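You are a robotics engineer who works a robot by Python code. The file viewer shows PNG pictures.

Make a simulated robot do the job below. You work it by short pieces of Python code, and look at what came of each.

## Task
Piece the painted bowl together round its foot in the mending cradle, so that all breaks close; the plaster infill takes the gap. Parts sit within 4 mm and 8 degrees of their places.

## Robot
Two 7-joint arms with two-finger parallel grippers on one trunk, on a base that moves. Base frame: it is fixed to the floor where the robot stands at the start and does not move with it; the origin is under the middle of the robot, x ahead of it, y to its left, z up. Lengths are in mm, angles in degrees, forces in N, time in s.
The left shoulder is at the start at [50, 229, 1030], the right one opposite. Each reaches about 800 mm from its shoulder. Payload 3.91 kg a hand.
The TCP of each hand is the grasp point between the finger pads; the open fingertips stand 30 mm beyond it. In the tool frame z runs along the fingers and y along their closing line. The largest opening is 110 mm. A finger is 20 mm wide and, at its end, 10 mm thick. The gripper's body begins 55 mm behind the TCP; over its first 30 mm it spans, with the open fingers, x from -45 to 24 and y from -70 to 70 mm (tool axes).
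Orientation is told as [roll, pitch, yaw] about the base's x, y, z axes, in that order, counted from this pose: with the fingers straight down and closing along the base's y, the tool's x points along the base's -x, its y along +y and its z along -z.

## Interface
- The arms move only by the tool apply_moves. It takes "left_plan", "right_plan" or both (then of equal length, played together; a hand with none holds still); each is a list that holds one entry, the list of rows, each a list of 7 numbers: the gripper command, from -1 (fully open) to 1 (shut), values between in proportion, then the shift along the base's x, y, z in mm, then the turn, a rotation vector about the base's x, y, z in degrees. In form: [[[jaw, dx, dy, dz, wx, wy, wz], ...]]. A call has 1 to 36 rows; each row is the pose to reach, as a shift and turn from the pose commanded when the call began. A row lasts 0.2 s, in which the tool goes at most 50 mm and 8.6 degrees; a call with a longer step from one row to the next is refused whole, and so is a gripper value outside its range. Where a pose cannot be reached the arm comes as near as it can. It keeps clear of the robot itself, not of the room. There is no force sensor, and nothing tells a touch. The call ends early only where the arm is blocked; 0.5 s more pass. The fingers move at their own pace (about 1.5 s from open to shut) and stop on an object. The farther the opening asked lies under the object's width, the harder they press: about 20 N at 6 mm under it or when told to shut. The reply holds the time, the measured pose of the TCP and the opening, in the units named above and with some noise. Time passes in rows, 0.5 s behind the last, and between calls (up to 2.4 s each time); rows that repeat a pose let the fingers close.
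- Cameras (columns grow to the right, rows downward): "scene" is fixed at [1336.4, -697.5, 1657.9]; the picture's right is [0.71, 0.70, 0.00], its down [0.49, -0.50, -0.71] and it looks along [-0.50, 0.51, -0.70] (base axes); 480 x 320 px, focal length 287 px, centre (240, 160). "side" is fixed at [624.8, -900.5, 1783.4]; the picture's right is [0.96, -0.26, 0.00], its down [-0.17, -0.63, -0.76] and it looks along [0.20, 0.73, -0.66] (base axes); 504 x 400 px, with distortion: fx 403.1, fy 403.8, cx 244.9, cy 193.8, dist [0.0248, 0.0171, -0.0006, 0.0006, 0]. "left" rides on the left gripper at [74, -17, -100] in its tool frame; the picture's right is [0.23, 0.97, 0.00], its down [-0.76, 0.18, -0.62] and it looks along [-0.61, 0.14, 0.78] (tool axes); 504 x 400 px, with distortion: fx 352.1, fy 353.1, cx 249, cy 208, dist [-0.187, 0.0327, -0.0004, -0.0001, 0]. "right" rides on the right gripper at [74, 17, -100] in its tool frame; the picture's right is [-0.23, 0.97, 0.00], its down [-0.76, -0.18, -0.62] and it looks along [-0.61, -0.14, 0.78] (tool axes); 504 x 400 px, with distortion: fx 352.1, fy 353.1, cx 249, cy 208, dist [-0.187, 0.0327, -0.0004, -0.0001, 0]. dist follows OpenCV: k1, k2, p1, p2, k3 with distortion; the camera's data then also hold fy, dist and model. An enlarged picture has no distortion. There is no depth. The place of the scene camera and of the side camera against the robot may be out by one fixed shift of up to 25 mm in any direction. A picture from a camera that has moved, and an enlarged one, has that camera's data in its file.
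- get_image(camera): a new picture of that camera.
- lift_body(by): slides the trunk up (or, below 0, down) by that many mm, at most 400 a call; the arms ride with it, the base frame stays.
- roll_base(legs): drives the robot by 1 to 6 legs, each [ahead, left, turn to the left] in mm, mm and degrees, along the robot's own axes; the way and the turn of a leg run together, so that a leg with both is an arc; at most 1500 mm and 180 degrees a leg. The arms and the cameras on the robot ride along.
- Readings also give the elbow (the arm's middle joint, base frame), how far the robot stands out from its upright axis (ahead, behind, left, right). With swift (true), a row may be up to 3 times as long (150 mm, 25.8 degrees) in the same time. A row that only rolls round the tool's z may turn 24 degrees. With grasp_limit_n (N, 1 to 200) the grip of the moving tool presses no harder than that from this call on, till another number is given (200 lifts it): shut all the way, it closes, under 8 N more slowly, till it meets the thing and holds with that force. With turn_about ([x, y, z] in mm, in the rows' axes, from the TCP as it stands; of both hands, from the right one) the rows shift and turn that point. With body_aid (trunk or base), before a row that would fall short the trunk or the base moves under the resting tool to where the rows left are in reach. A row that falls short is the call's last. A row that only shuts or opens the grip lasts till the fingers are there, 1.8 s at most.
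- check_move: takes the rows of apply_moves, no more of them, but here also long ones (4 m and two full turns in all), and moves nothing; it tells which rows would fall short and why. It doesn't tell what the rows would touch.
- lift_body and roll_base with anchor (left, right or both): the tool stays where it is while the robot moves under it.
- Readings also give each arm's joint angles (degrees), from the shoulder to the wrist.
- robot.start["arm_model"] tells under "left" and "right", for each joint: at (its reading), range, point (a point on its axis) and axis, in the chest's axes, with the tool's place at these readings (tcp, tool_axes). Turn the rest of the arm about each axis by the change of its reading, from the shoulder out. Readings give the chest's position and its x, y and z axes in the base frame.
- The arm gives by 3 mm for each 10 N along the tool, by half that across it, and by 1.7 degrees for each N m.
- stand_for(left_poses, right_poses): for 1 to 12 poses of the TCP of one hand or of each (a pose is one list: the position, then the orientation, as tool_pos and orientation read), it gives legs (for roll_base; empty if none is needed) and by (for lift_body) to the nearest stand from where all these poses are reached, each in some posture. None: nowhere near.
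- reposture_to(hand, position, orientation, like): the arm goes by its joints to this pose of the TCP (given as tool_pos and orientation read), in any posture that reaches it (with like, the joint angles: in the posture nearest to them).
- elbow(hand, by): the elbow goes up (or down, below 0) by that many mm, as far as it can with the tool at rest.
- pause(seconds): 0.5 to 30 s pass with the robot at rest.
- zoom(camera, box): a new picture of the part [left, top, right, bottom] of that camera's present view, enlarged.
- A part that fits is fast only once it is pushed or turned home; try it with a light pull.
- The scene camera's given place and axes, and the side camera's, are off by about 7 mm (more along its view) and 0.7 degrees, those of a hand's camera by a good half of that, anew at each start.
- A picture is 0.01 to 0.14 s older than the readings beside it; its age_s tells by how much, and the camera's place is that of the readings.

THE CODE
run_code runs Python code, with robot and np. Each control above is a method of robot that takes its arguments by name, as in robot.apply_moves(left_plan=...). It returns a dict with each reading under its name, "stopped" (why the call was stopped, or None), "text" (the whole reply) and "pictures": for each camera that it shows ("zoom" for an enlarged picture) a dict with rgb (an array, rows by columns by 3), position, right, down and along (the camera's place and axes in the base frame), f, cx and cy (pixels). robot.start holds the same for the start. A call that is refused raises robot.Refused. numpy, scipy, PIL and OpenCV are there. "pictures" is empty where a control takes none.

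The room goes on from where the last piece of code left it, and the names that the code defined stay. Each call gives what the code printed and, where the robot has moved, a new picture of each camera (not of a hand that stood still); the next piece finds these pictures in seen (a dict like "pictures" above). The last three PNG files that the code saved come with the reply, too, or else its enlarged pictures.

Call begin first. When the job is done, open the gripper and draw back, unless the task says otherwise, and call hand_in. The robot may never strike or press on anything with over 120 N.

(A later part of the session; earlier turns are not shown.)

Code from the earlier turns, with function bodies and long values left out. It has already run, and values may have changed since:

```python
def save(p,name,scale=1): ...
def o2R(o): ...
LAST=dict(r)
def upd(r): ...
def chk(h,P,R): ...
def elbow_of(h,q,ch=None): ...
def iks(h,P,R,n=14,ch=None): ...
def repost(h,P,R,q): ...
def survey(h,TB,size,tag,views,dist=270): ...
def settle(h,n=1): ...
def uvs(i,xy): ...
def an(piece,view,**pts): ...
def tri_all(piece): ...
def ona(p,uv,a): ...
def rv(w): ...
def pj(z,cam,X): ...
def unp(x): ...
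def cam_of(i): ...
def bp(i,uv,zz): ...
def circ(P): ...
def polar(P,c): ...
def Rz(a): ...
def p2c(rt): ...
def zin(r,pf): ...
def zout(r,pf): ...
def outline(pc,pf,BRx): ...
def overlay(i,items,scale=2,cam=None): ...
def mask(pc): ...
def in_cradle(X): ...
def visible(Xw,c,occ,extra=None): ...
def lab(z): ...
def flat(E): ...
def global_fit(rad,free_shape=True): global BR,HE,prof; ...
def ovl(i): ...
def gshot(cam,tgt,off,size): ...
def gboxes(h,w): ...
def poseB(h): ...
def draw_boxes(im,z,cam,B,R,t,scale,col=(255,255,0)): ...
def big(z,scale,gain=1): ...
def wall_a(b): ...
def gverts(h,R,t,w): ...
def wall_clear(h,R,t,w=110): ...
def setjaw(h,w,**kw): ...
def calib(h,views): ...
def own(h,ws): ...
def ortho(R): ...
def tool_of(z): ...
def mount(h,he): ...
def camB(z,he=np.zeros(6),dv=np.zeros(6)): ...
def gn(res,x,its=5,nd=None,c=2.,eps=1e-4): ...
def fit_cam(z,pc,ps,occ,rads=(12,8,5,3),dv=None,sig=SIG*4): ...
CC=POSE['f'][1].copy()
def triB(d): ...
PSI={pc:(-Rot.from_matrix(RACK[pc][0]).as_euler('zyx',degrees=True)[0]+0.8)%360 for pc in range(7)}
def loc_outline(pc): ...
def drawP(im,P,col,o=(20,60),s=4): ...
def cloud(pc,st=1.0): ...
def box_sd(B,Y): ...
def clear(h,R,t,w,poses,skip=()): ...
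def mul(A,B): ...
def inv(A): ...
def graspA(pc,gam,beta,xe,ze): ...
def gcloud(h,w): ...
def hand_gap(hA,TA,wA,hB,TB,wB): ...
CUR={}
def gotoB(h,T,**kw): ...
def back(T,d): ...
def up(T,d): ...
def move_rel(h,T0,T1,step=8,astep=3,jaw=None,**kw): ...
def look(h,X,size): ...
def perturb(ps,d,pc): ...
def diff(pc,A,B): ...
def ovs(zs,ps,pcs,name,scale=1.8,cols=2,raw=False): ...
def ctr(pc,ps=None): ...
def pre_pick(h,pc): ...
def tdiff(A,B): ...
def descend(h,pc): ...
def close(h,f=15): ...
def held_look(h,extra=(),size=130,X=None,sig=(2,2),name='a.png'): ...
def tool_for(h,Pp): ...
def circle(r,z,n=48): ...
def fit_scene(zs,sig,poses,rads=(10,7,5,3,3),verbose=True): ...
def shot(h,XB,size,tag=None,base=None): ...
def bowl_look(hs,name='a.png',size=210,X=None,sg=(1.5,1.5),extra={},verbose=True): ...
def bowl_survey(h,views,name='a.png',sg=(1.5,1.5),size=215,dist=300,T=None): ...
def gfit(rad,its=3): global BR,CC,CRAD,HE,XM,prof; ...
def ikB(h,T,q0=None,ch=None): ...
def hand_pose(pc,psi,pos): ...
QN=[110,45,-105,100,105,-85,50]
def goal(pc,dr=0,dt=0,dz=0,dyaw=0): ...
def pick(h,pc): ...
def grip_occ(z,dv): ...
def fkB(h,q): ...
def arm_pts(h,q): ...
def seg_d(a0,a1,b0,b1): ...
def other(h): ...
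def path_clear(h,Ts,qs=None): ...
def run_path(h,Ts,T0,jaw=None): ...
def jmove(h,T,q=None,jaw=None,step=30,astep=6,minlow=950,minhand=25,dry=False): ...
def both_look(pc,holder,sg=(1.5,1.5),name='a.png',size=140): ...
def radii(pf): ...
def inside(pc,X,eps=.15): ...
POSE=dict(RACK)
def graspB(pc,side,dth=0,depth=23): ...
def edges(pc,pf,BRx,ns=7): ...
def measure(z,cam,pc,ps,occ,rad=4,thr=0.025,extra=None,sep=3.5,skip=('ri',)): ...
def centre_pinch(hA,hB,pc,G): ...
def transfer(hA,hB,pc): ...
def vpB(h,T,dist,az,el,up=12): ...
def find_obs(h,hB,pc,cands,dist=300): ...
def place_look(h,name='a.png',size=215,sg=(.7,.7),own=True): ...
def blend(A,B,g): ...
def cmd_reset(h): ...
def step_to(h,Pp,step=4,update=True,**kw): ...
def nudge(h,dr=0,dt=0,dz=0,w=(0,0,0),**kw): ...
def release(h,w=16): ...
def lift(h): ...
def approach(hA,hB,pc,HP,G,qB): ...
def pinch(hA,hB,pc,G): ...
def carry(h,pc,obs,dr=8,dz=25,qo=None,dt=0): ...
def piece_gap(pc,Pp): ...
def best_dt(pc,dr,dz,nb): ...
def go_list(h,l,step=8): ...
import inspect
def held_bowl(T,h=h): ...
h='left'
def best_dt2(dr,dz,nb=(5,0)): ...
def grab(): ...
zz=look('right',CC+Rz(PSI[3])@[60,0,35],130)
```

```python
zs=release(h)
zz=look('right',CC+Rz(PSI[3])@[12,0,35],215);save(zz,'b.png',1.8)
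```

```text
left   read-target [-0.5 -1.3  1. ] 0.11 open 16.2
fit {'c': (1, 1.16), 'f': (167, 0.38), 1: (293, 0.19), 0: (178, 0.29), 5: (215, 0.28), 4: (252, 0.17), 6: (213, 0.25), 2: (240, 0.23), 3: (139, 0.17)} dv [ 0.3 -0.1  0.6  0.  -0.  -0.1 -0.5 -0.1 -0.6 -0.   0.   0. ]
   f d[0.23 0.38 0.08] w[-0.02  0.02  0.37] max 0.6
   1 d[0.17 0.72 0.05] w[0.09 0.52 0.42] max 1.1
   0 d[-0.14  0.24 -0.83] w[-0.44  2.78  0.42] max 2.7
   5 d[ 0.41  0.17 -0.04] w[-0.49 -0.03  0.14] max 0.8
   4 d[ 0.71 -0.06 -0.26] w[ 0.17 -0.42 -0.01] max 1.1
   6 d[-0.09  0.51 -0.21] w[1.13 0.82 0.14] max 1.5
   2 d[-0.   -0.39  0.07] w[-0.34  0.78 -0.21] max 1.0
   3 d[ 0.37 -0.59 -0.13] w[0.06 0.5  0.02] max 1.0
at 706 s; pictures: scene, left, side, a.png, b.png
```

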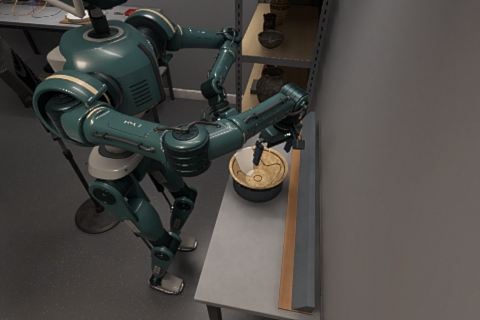

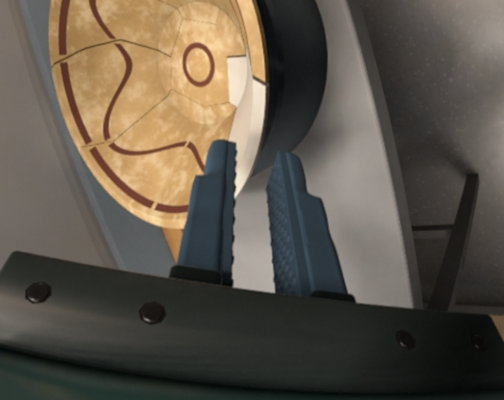

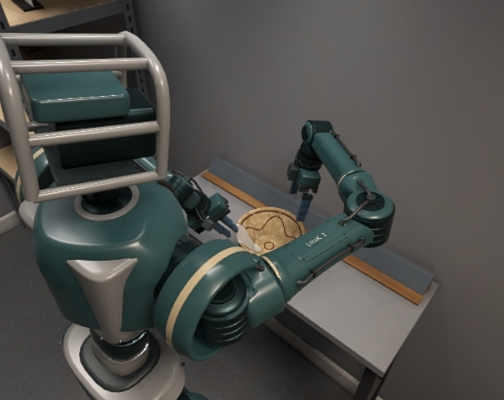

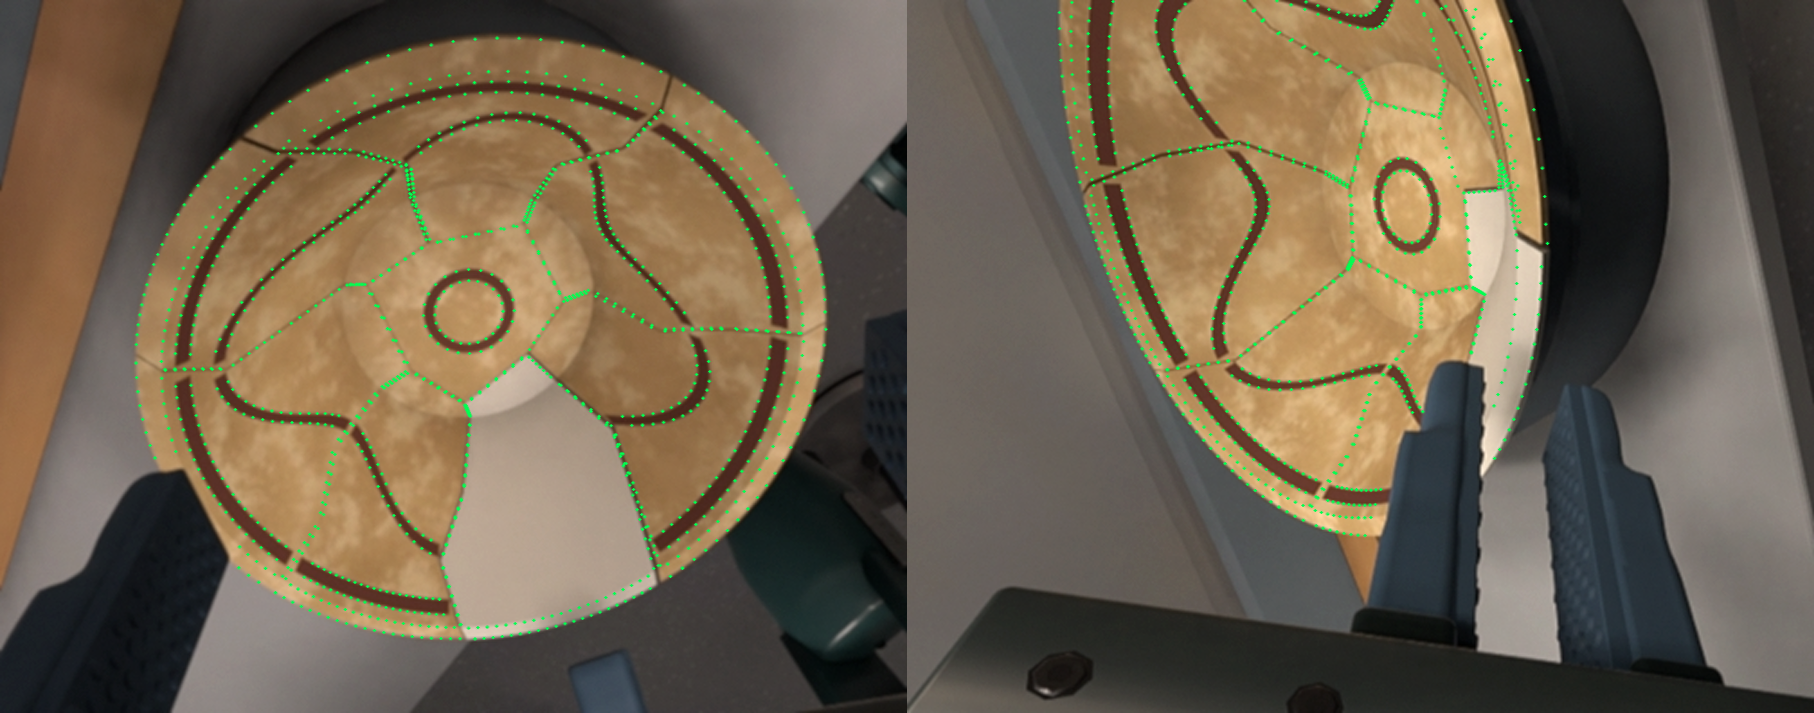

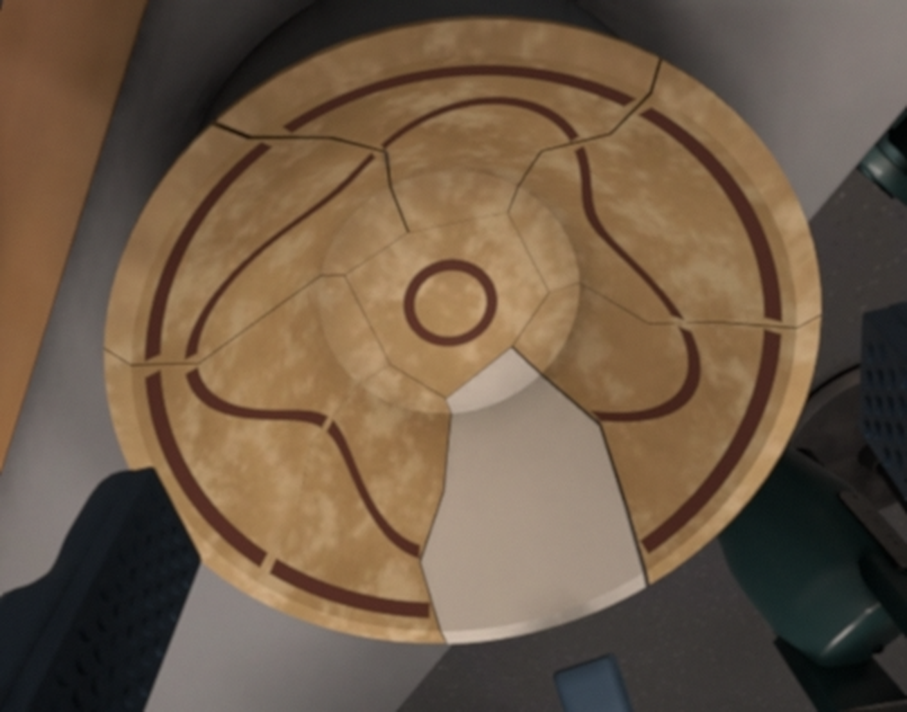

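```python
move_rel('left',CUR['left'],up(CUR['left'],[5,25,45]),step=12)
jmove('left',(o2R([0,0,0]),np.array([-20,280,1100.])),QN,jaw=-1,minlow=975)
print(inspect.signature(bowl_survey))
for v in [(130,70),(90,65),(30,65),(0,70),(-40,65),(-70,65),(160,75)]:
    To=vpB('right',CC+[0,0,35],300,*v);print(v,To[1].round(),ikB('right',To,QN)[:3],wall_clear('right',*To,110))
```

```text
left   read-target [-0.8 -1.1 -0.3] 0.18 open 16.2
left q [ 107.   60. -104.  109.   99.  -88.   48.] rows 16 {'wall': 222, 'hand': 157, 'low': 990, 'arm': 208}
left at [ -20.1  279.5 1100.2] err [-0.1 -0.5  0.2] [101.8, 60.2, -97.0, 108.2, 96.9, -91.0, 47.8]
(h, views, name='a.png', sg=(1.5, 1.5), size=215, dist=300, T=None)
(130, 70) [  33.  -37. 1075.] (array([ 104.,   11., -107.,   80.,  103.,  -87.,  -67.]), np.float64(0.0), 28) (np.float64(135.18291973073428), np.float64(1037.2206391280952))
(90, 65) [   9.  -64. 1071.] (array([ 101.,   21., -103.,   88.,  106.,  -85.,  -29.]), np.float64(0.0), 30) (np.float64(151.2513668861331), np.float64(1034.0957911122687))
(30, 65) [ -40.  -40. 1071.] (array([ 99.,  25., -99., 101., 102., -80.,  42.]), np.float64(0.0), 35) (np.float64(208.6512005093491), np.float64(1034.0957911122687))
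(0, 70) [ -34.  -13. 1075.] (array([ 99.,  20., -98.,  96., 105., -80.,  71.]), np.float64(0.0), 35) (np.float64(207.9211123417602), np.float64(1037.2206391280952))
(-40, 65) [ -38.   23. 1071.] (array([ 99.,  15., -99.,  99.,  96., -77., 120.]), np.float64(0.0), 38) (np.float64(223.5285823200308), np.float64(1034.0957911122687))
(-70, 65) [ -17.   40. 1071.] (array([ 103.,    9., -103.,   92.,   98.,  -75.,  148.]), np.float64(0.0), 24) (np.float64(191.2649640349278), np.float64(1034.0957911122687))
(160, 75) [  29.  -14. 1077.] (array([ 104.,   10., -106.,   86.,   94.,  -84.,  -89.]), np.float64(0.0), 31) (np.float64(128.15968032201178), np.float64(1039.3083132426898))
at 711 s; pictures: scene, left, side
```

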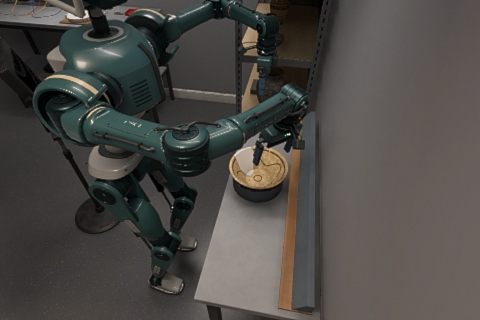

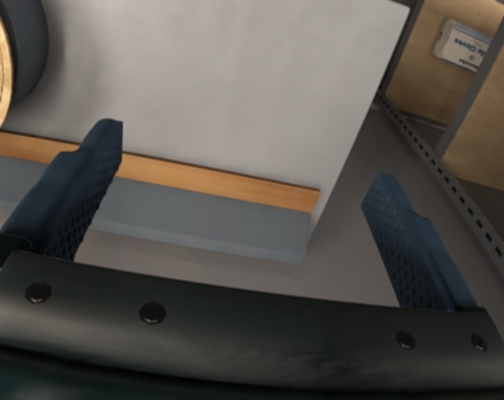

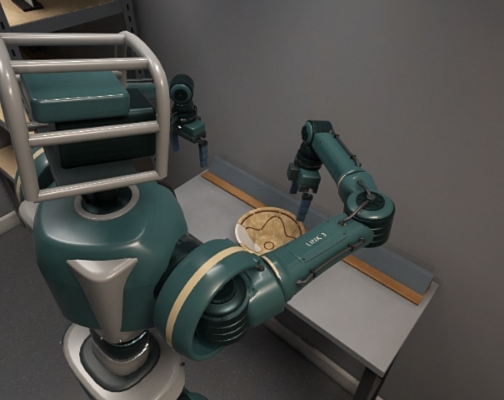

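```python
zs=bowl_survey('right',[(160,68),(90,62),(15,60),(-60,62)],name='a.png',sg=(2,2))
```

```text
fit {'f': (341, 0.33), 1: (651, 0.23), 0: (578, 0.28), 5: (516, 0.22), 4: (531, 0.23), 6: (612, 0.25), 2: (563, 0.19), 3: (323, 0.14)} dv [ 0.8  0.   1.2 -0.1 -0.1 -0.  -0.3  0.5  1.6 -0.   0.1 -0.   0.2 -1.1  1.7  0.1  0.   0.  -0.7  0.7  1.6 -0.  -0.1 -0. ]
   f d[-0.06  0.27  0.07] w[-0.01  0.02  1.48] max 1.2
   1 d[ 0.38  0.48 -0.08] w[0.03 0.21 0.28] max 0.9
   0 d[-0.01 -0.07  0.06] w[-0.22  1.66 -0.05] max 1.8
   5 d[ 0.7   0.49 -0.21] w[0.02 0.1  0.38] max 1.2
   4 d[ 0.63 -0.56 -0.06] w[-0.26 -0.16 -0.49] max 1.1
   6 d[ 0.18  0.17 -0.3 ] w[0.96 0.97 0.04] max 1.6
   2 d[ 0.41 -0.09 -0.18] w[ 0.02  0.26 -0.06] max 0.7
   3 d[ 0.72 -0.49 -0.1 ] w[ 0.01  0.4  -0.1 ] max 1.2
at 723 s; pictures: scene, right, side, a.png
```

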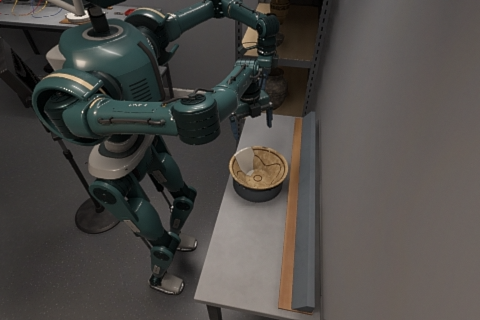

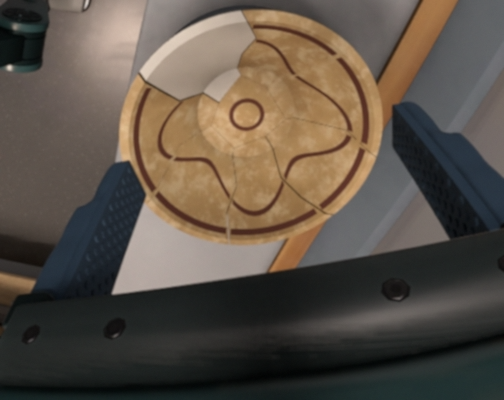

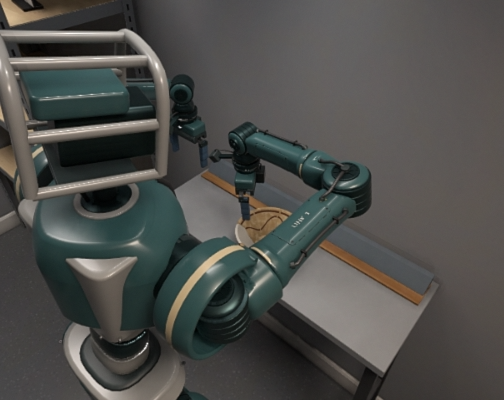

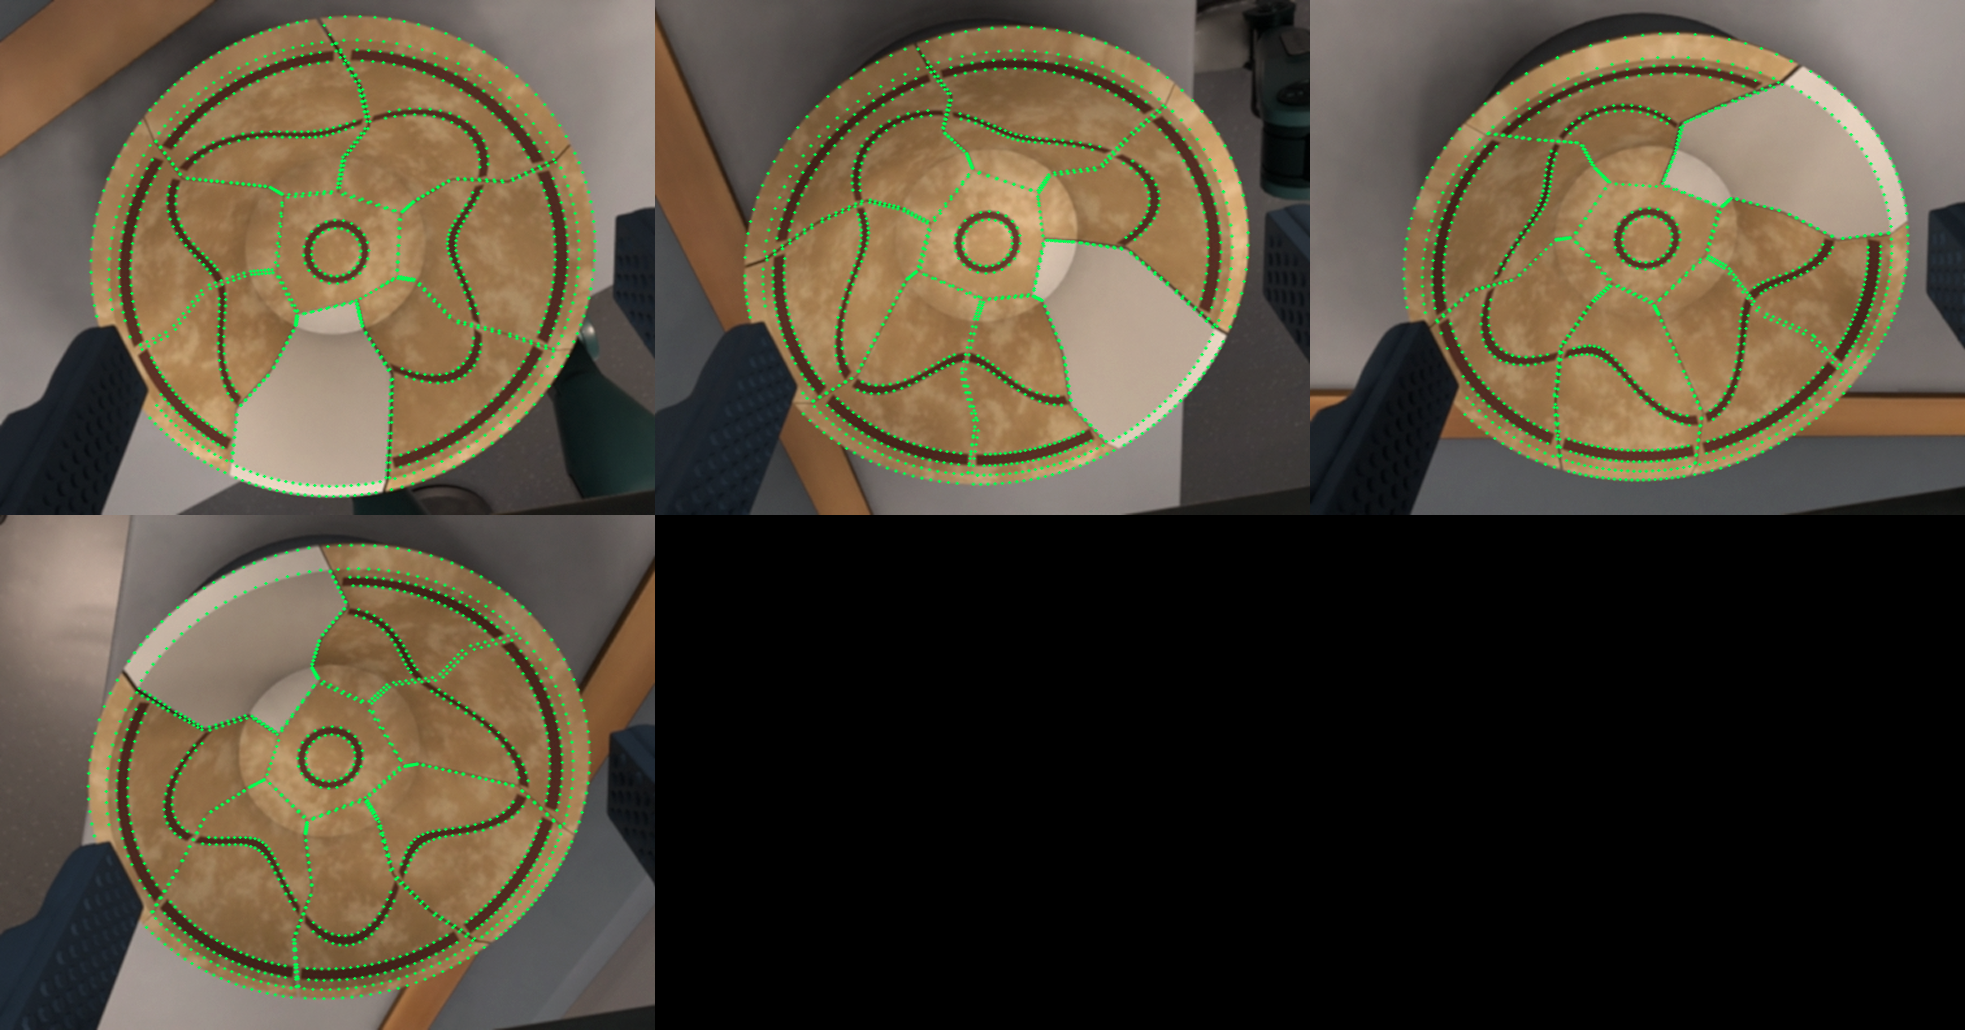

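```python
save(zs[-1],'b.png',1.8)
move_rel('right',poseB('right'),up(poseB('right'),[0,0,40]),step=15,jaw=-1)
jmove('right',(o2R([0,0,0]),np.array([-40,-280,1120.])),QN,jaw=-1,minlow=1000)
upd(robot.pause(seconds=3))
print(LAST['left_opening'],LAST['right_opening'],poseB('left')[1],poseB('right')[1])
z1=robot.zoom(camera='scene',box=[190,105,340,225])['pictures']['zoom'];save(z1,'c.png',1.5)
z2=robot.zoom(camera='side',box=[215,190,335,285])['pictures']['zoom'];save(z2,'d.png',1.5)
```

```text
right   read-target [-0.9 -0.7 -0.1] 0.1 open 109.6
right q [ 111.   62. -105.  111.  101.  -90.   48.] rows 12 {'wall': 210, 'hand': 95, 'low': 1073, 'arm': 159}
right at [ -40.  -281.5 1118.8] err [-0.  -1.5 -1.2] [104.5, 62.1, -96.3, 110.6, 99.0, -94.0, 48.1]
110.2 109.6 [ -19.64  280.06 1099.9 ] [ -38.55 -280.23 1118.  ]
at 730 s; pictures: scene, right, side, b.png, c.png, d.png
```

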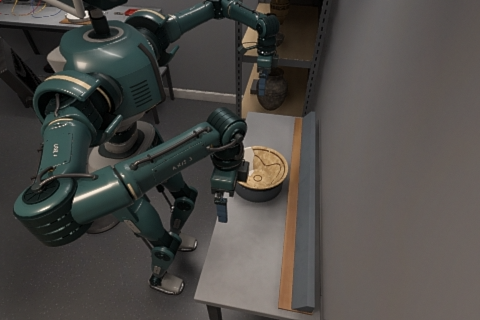

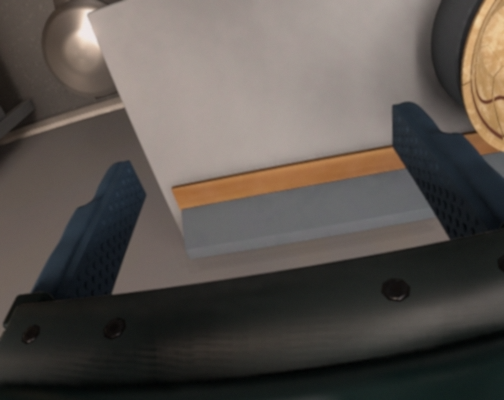

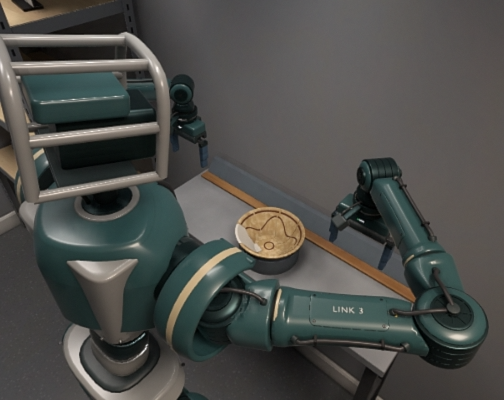

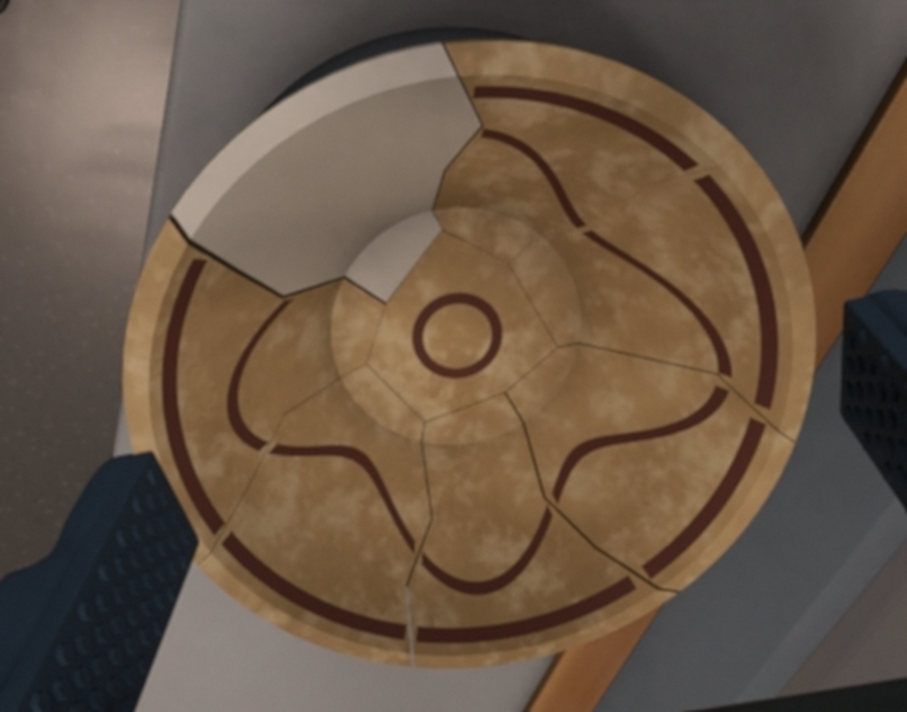

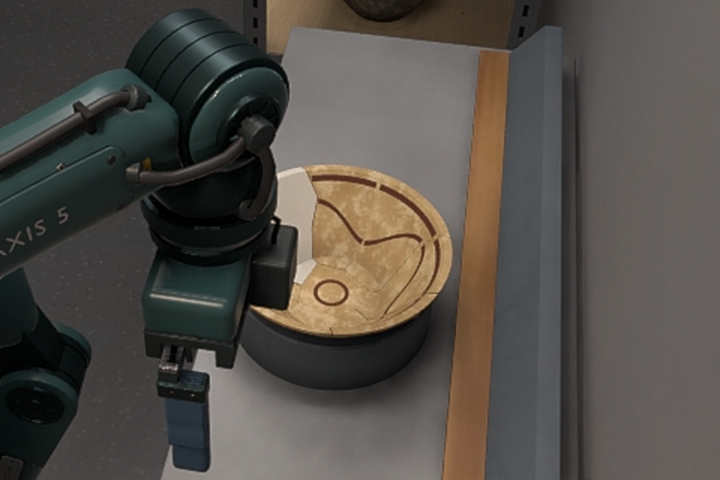

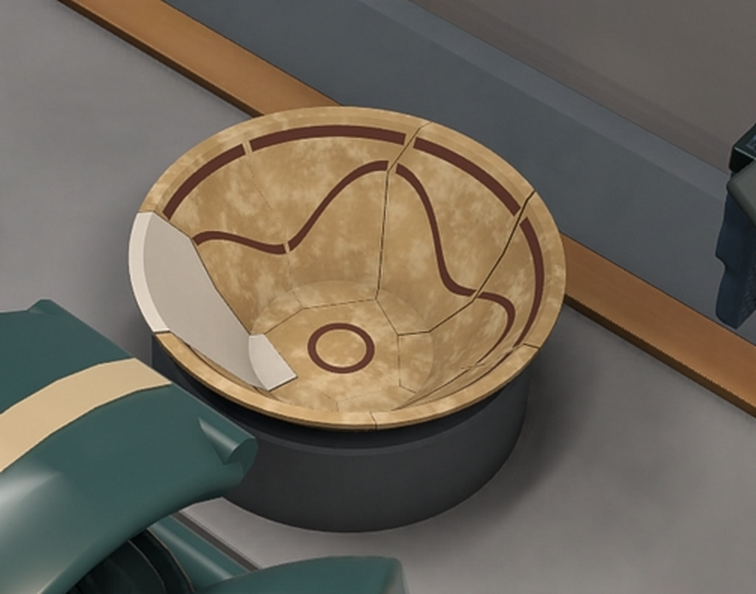

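Request:
hand_in()

```text
Handed in.
```

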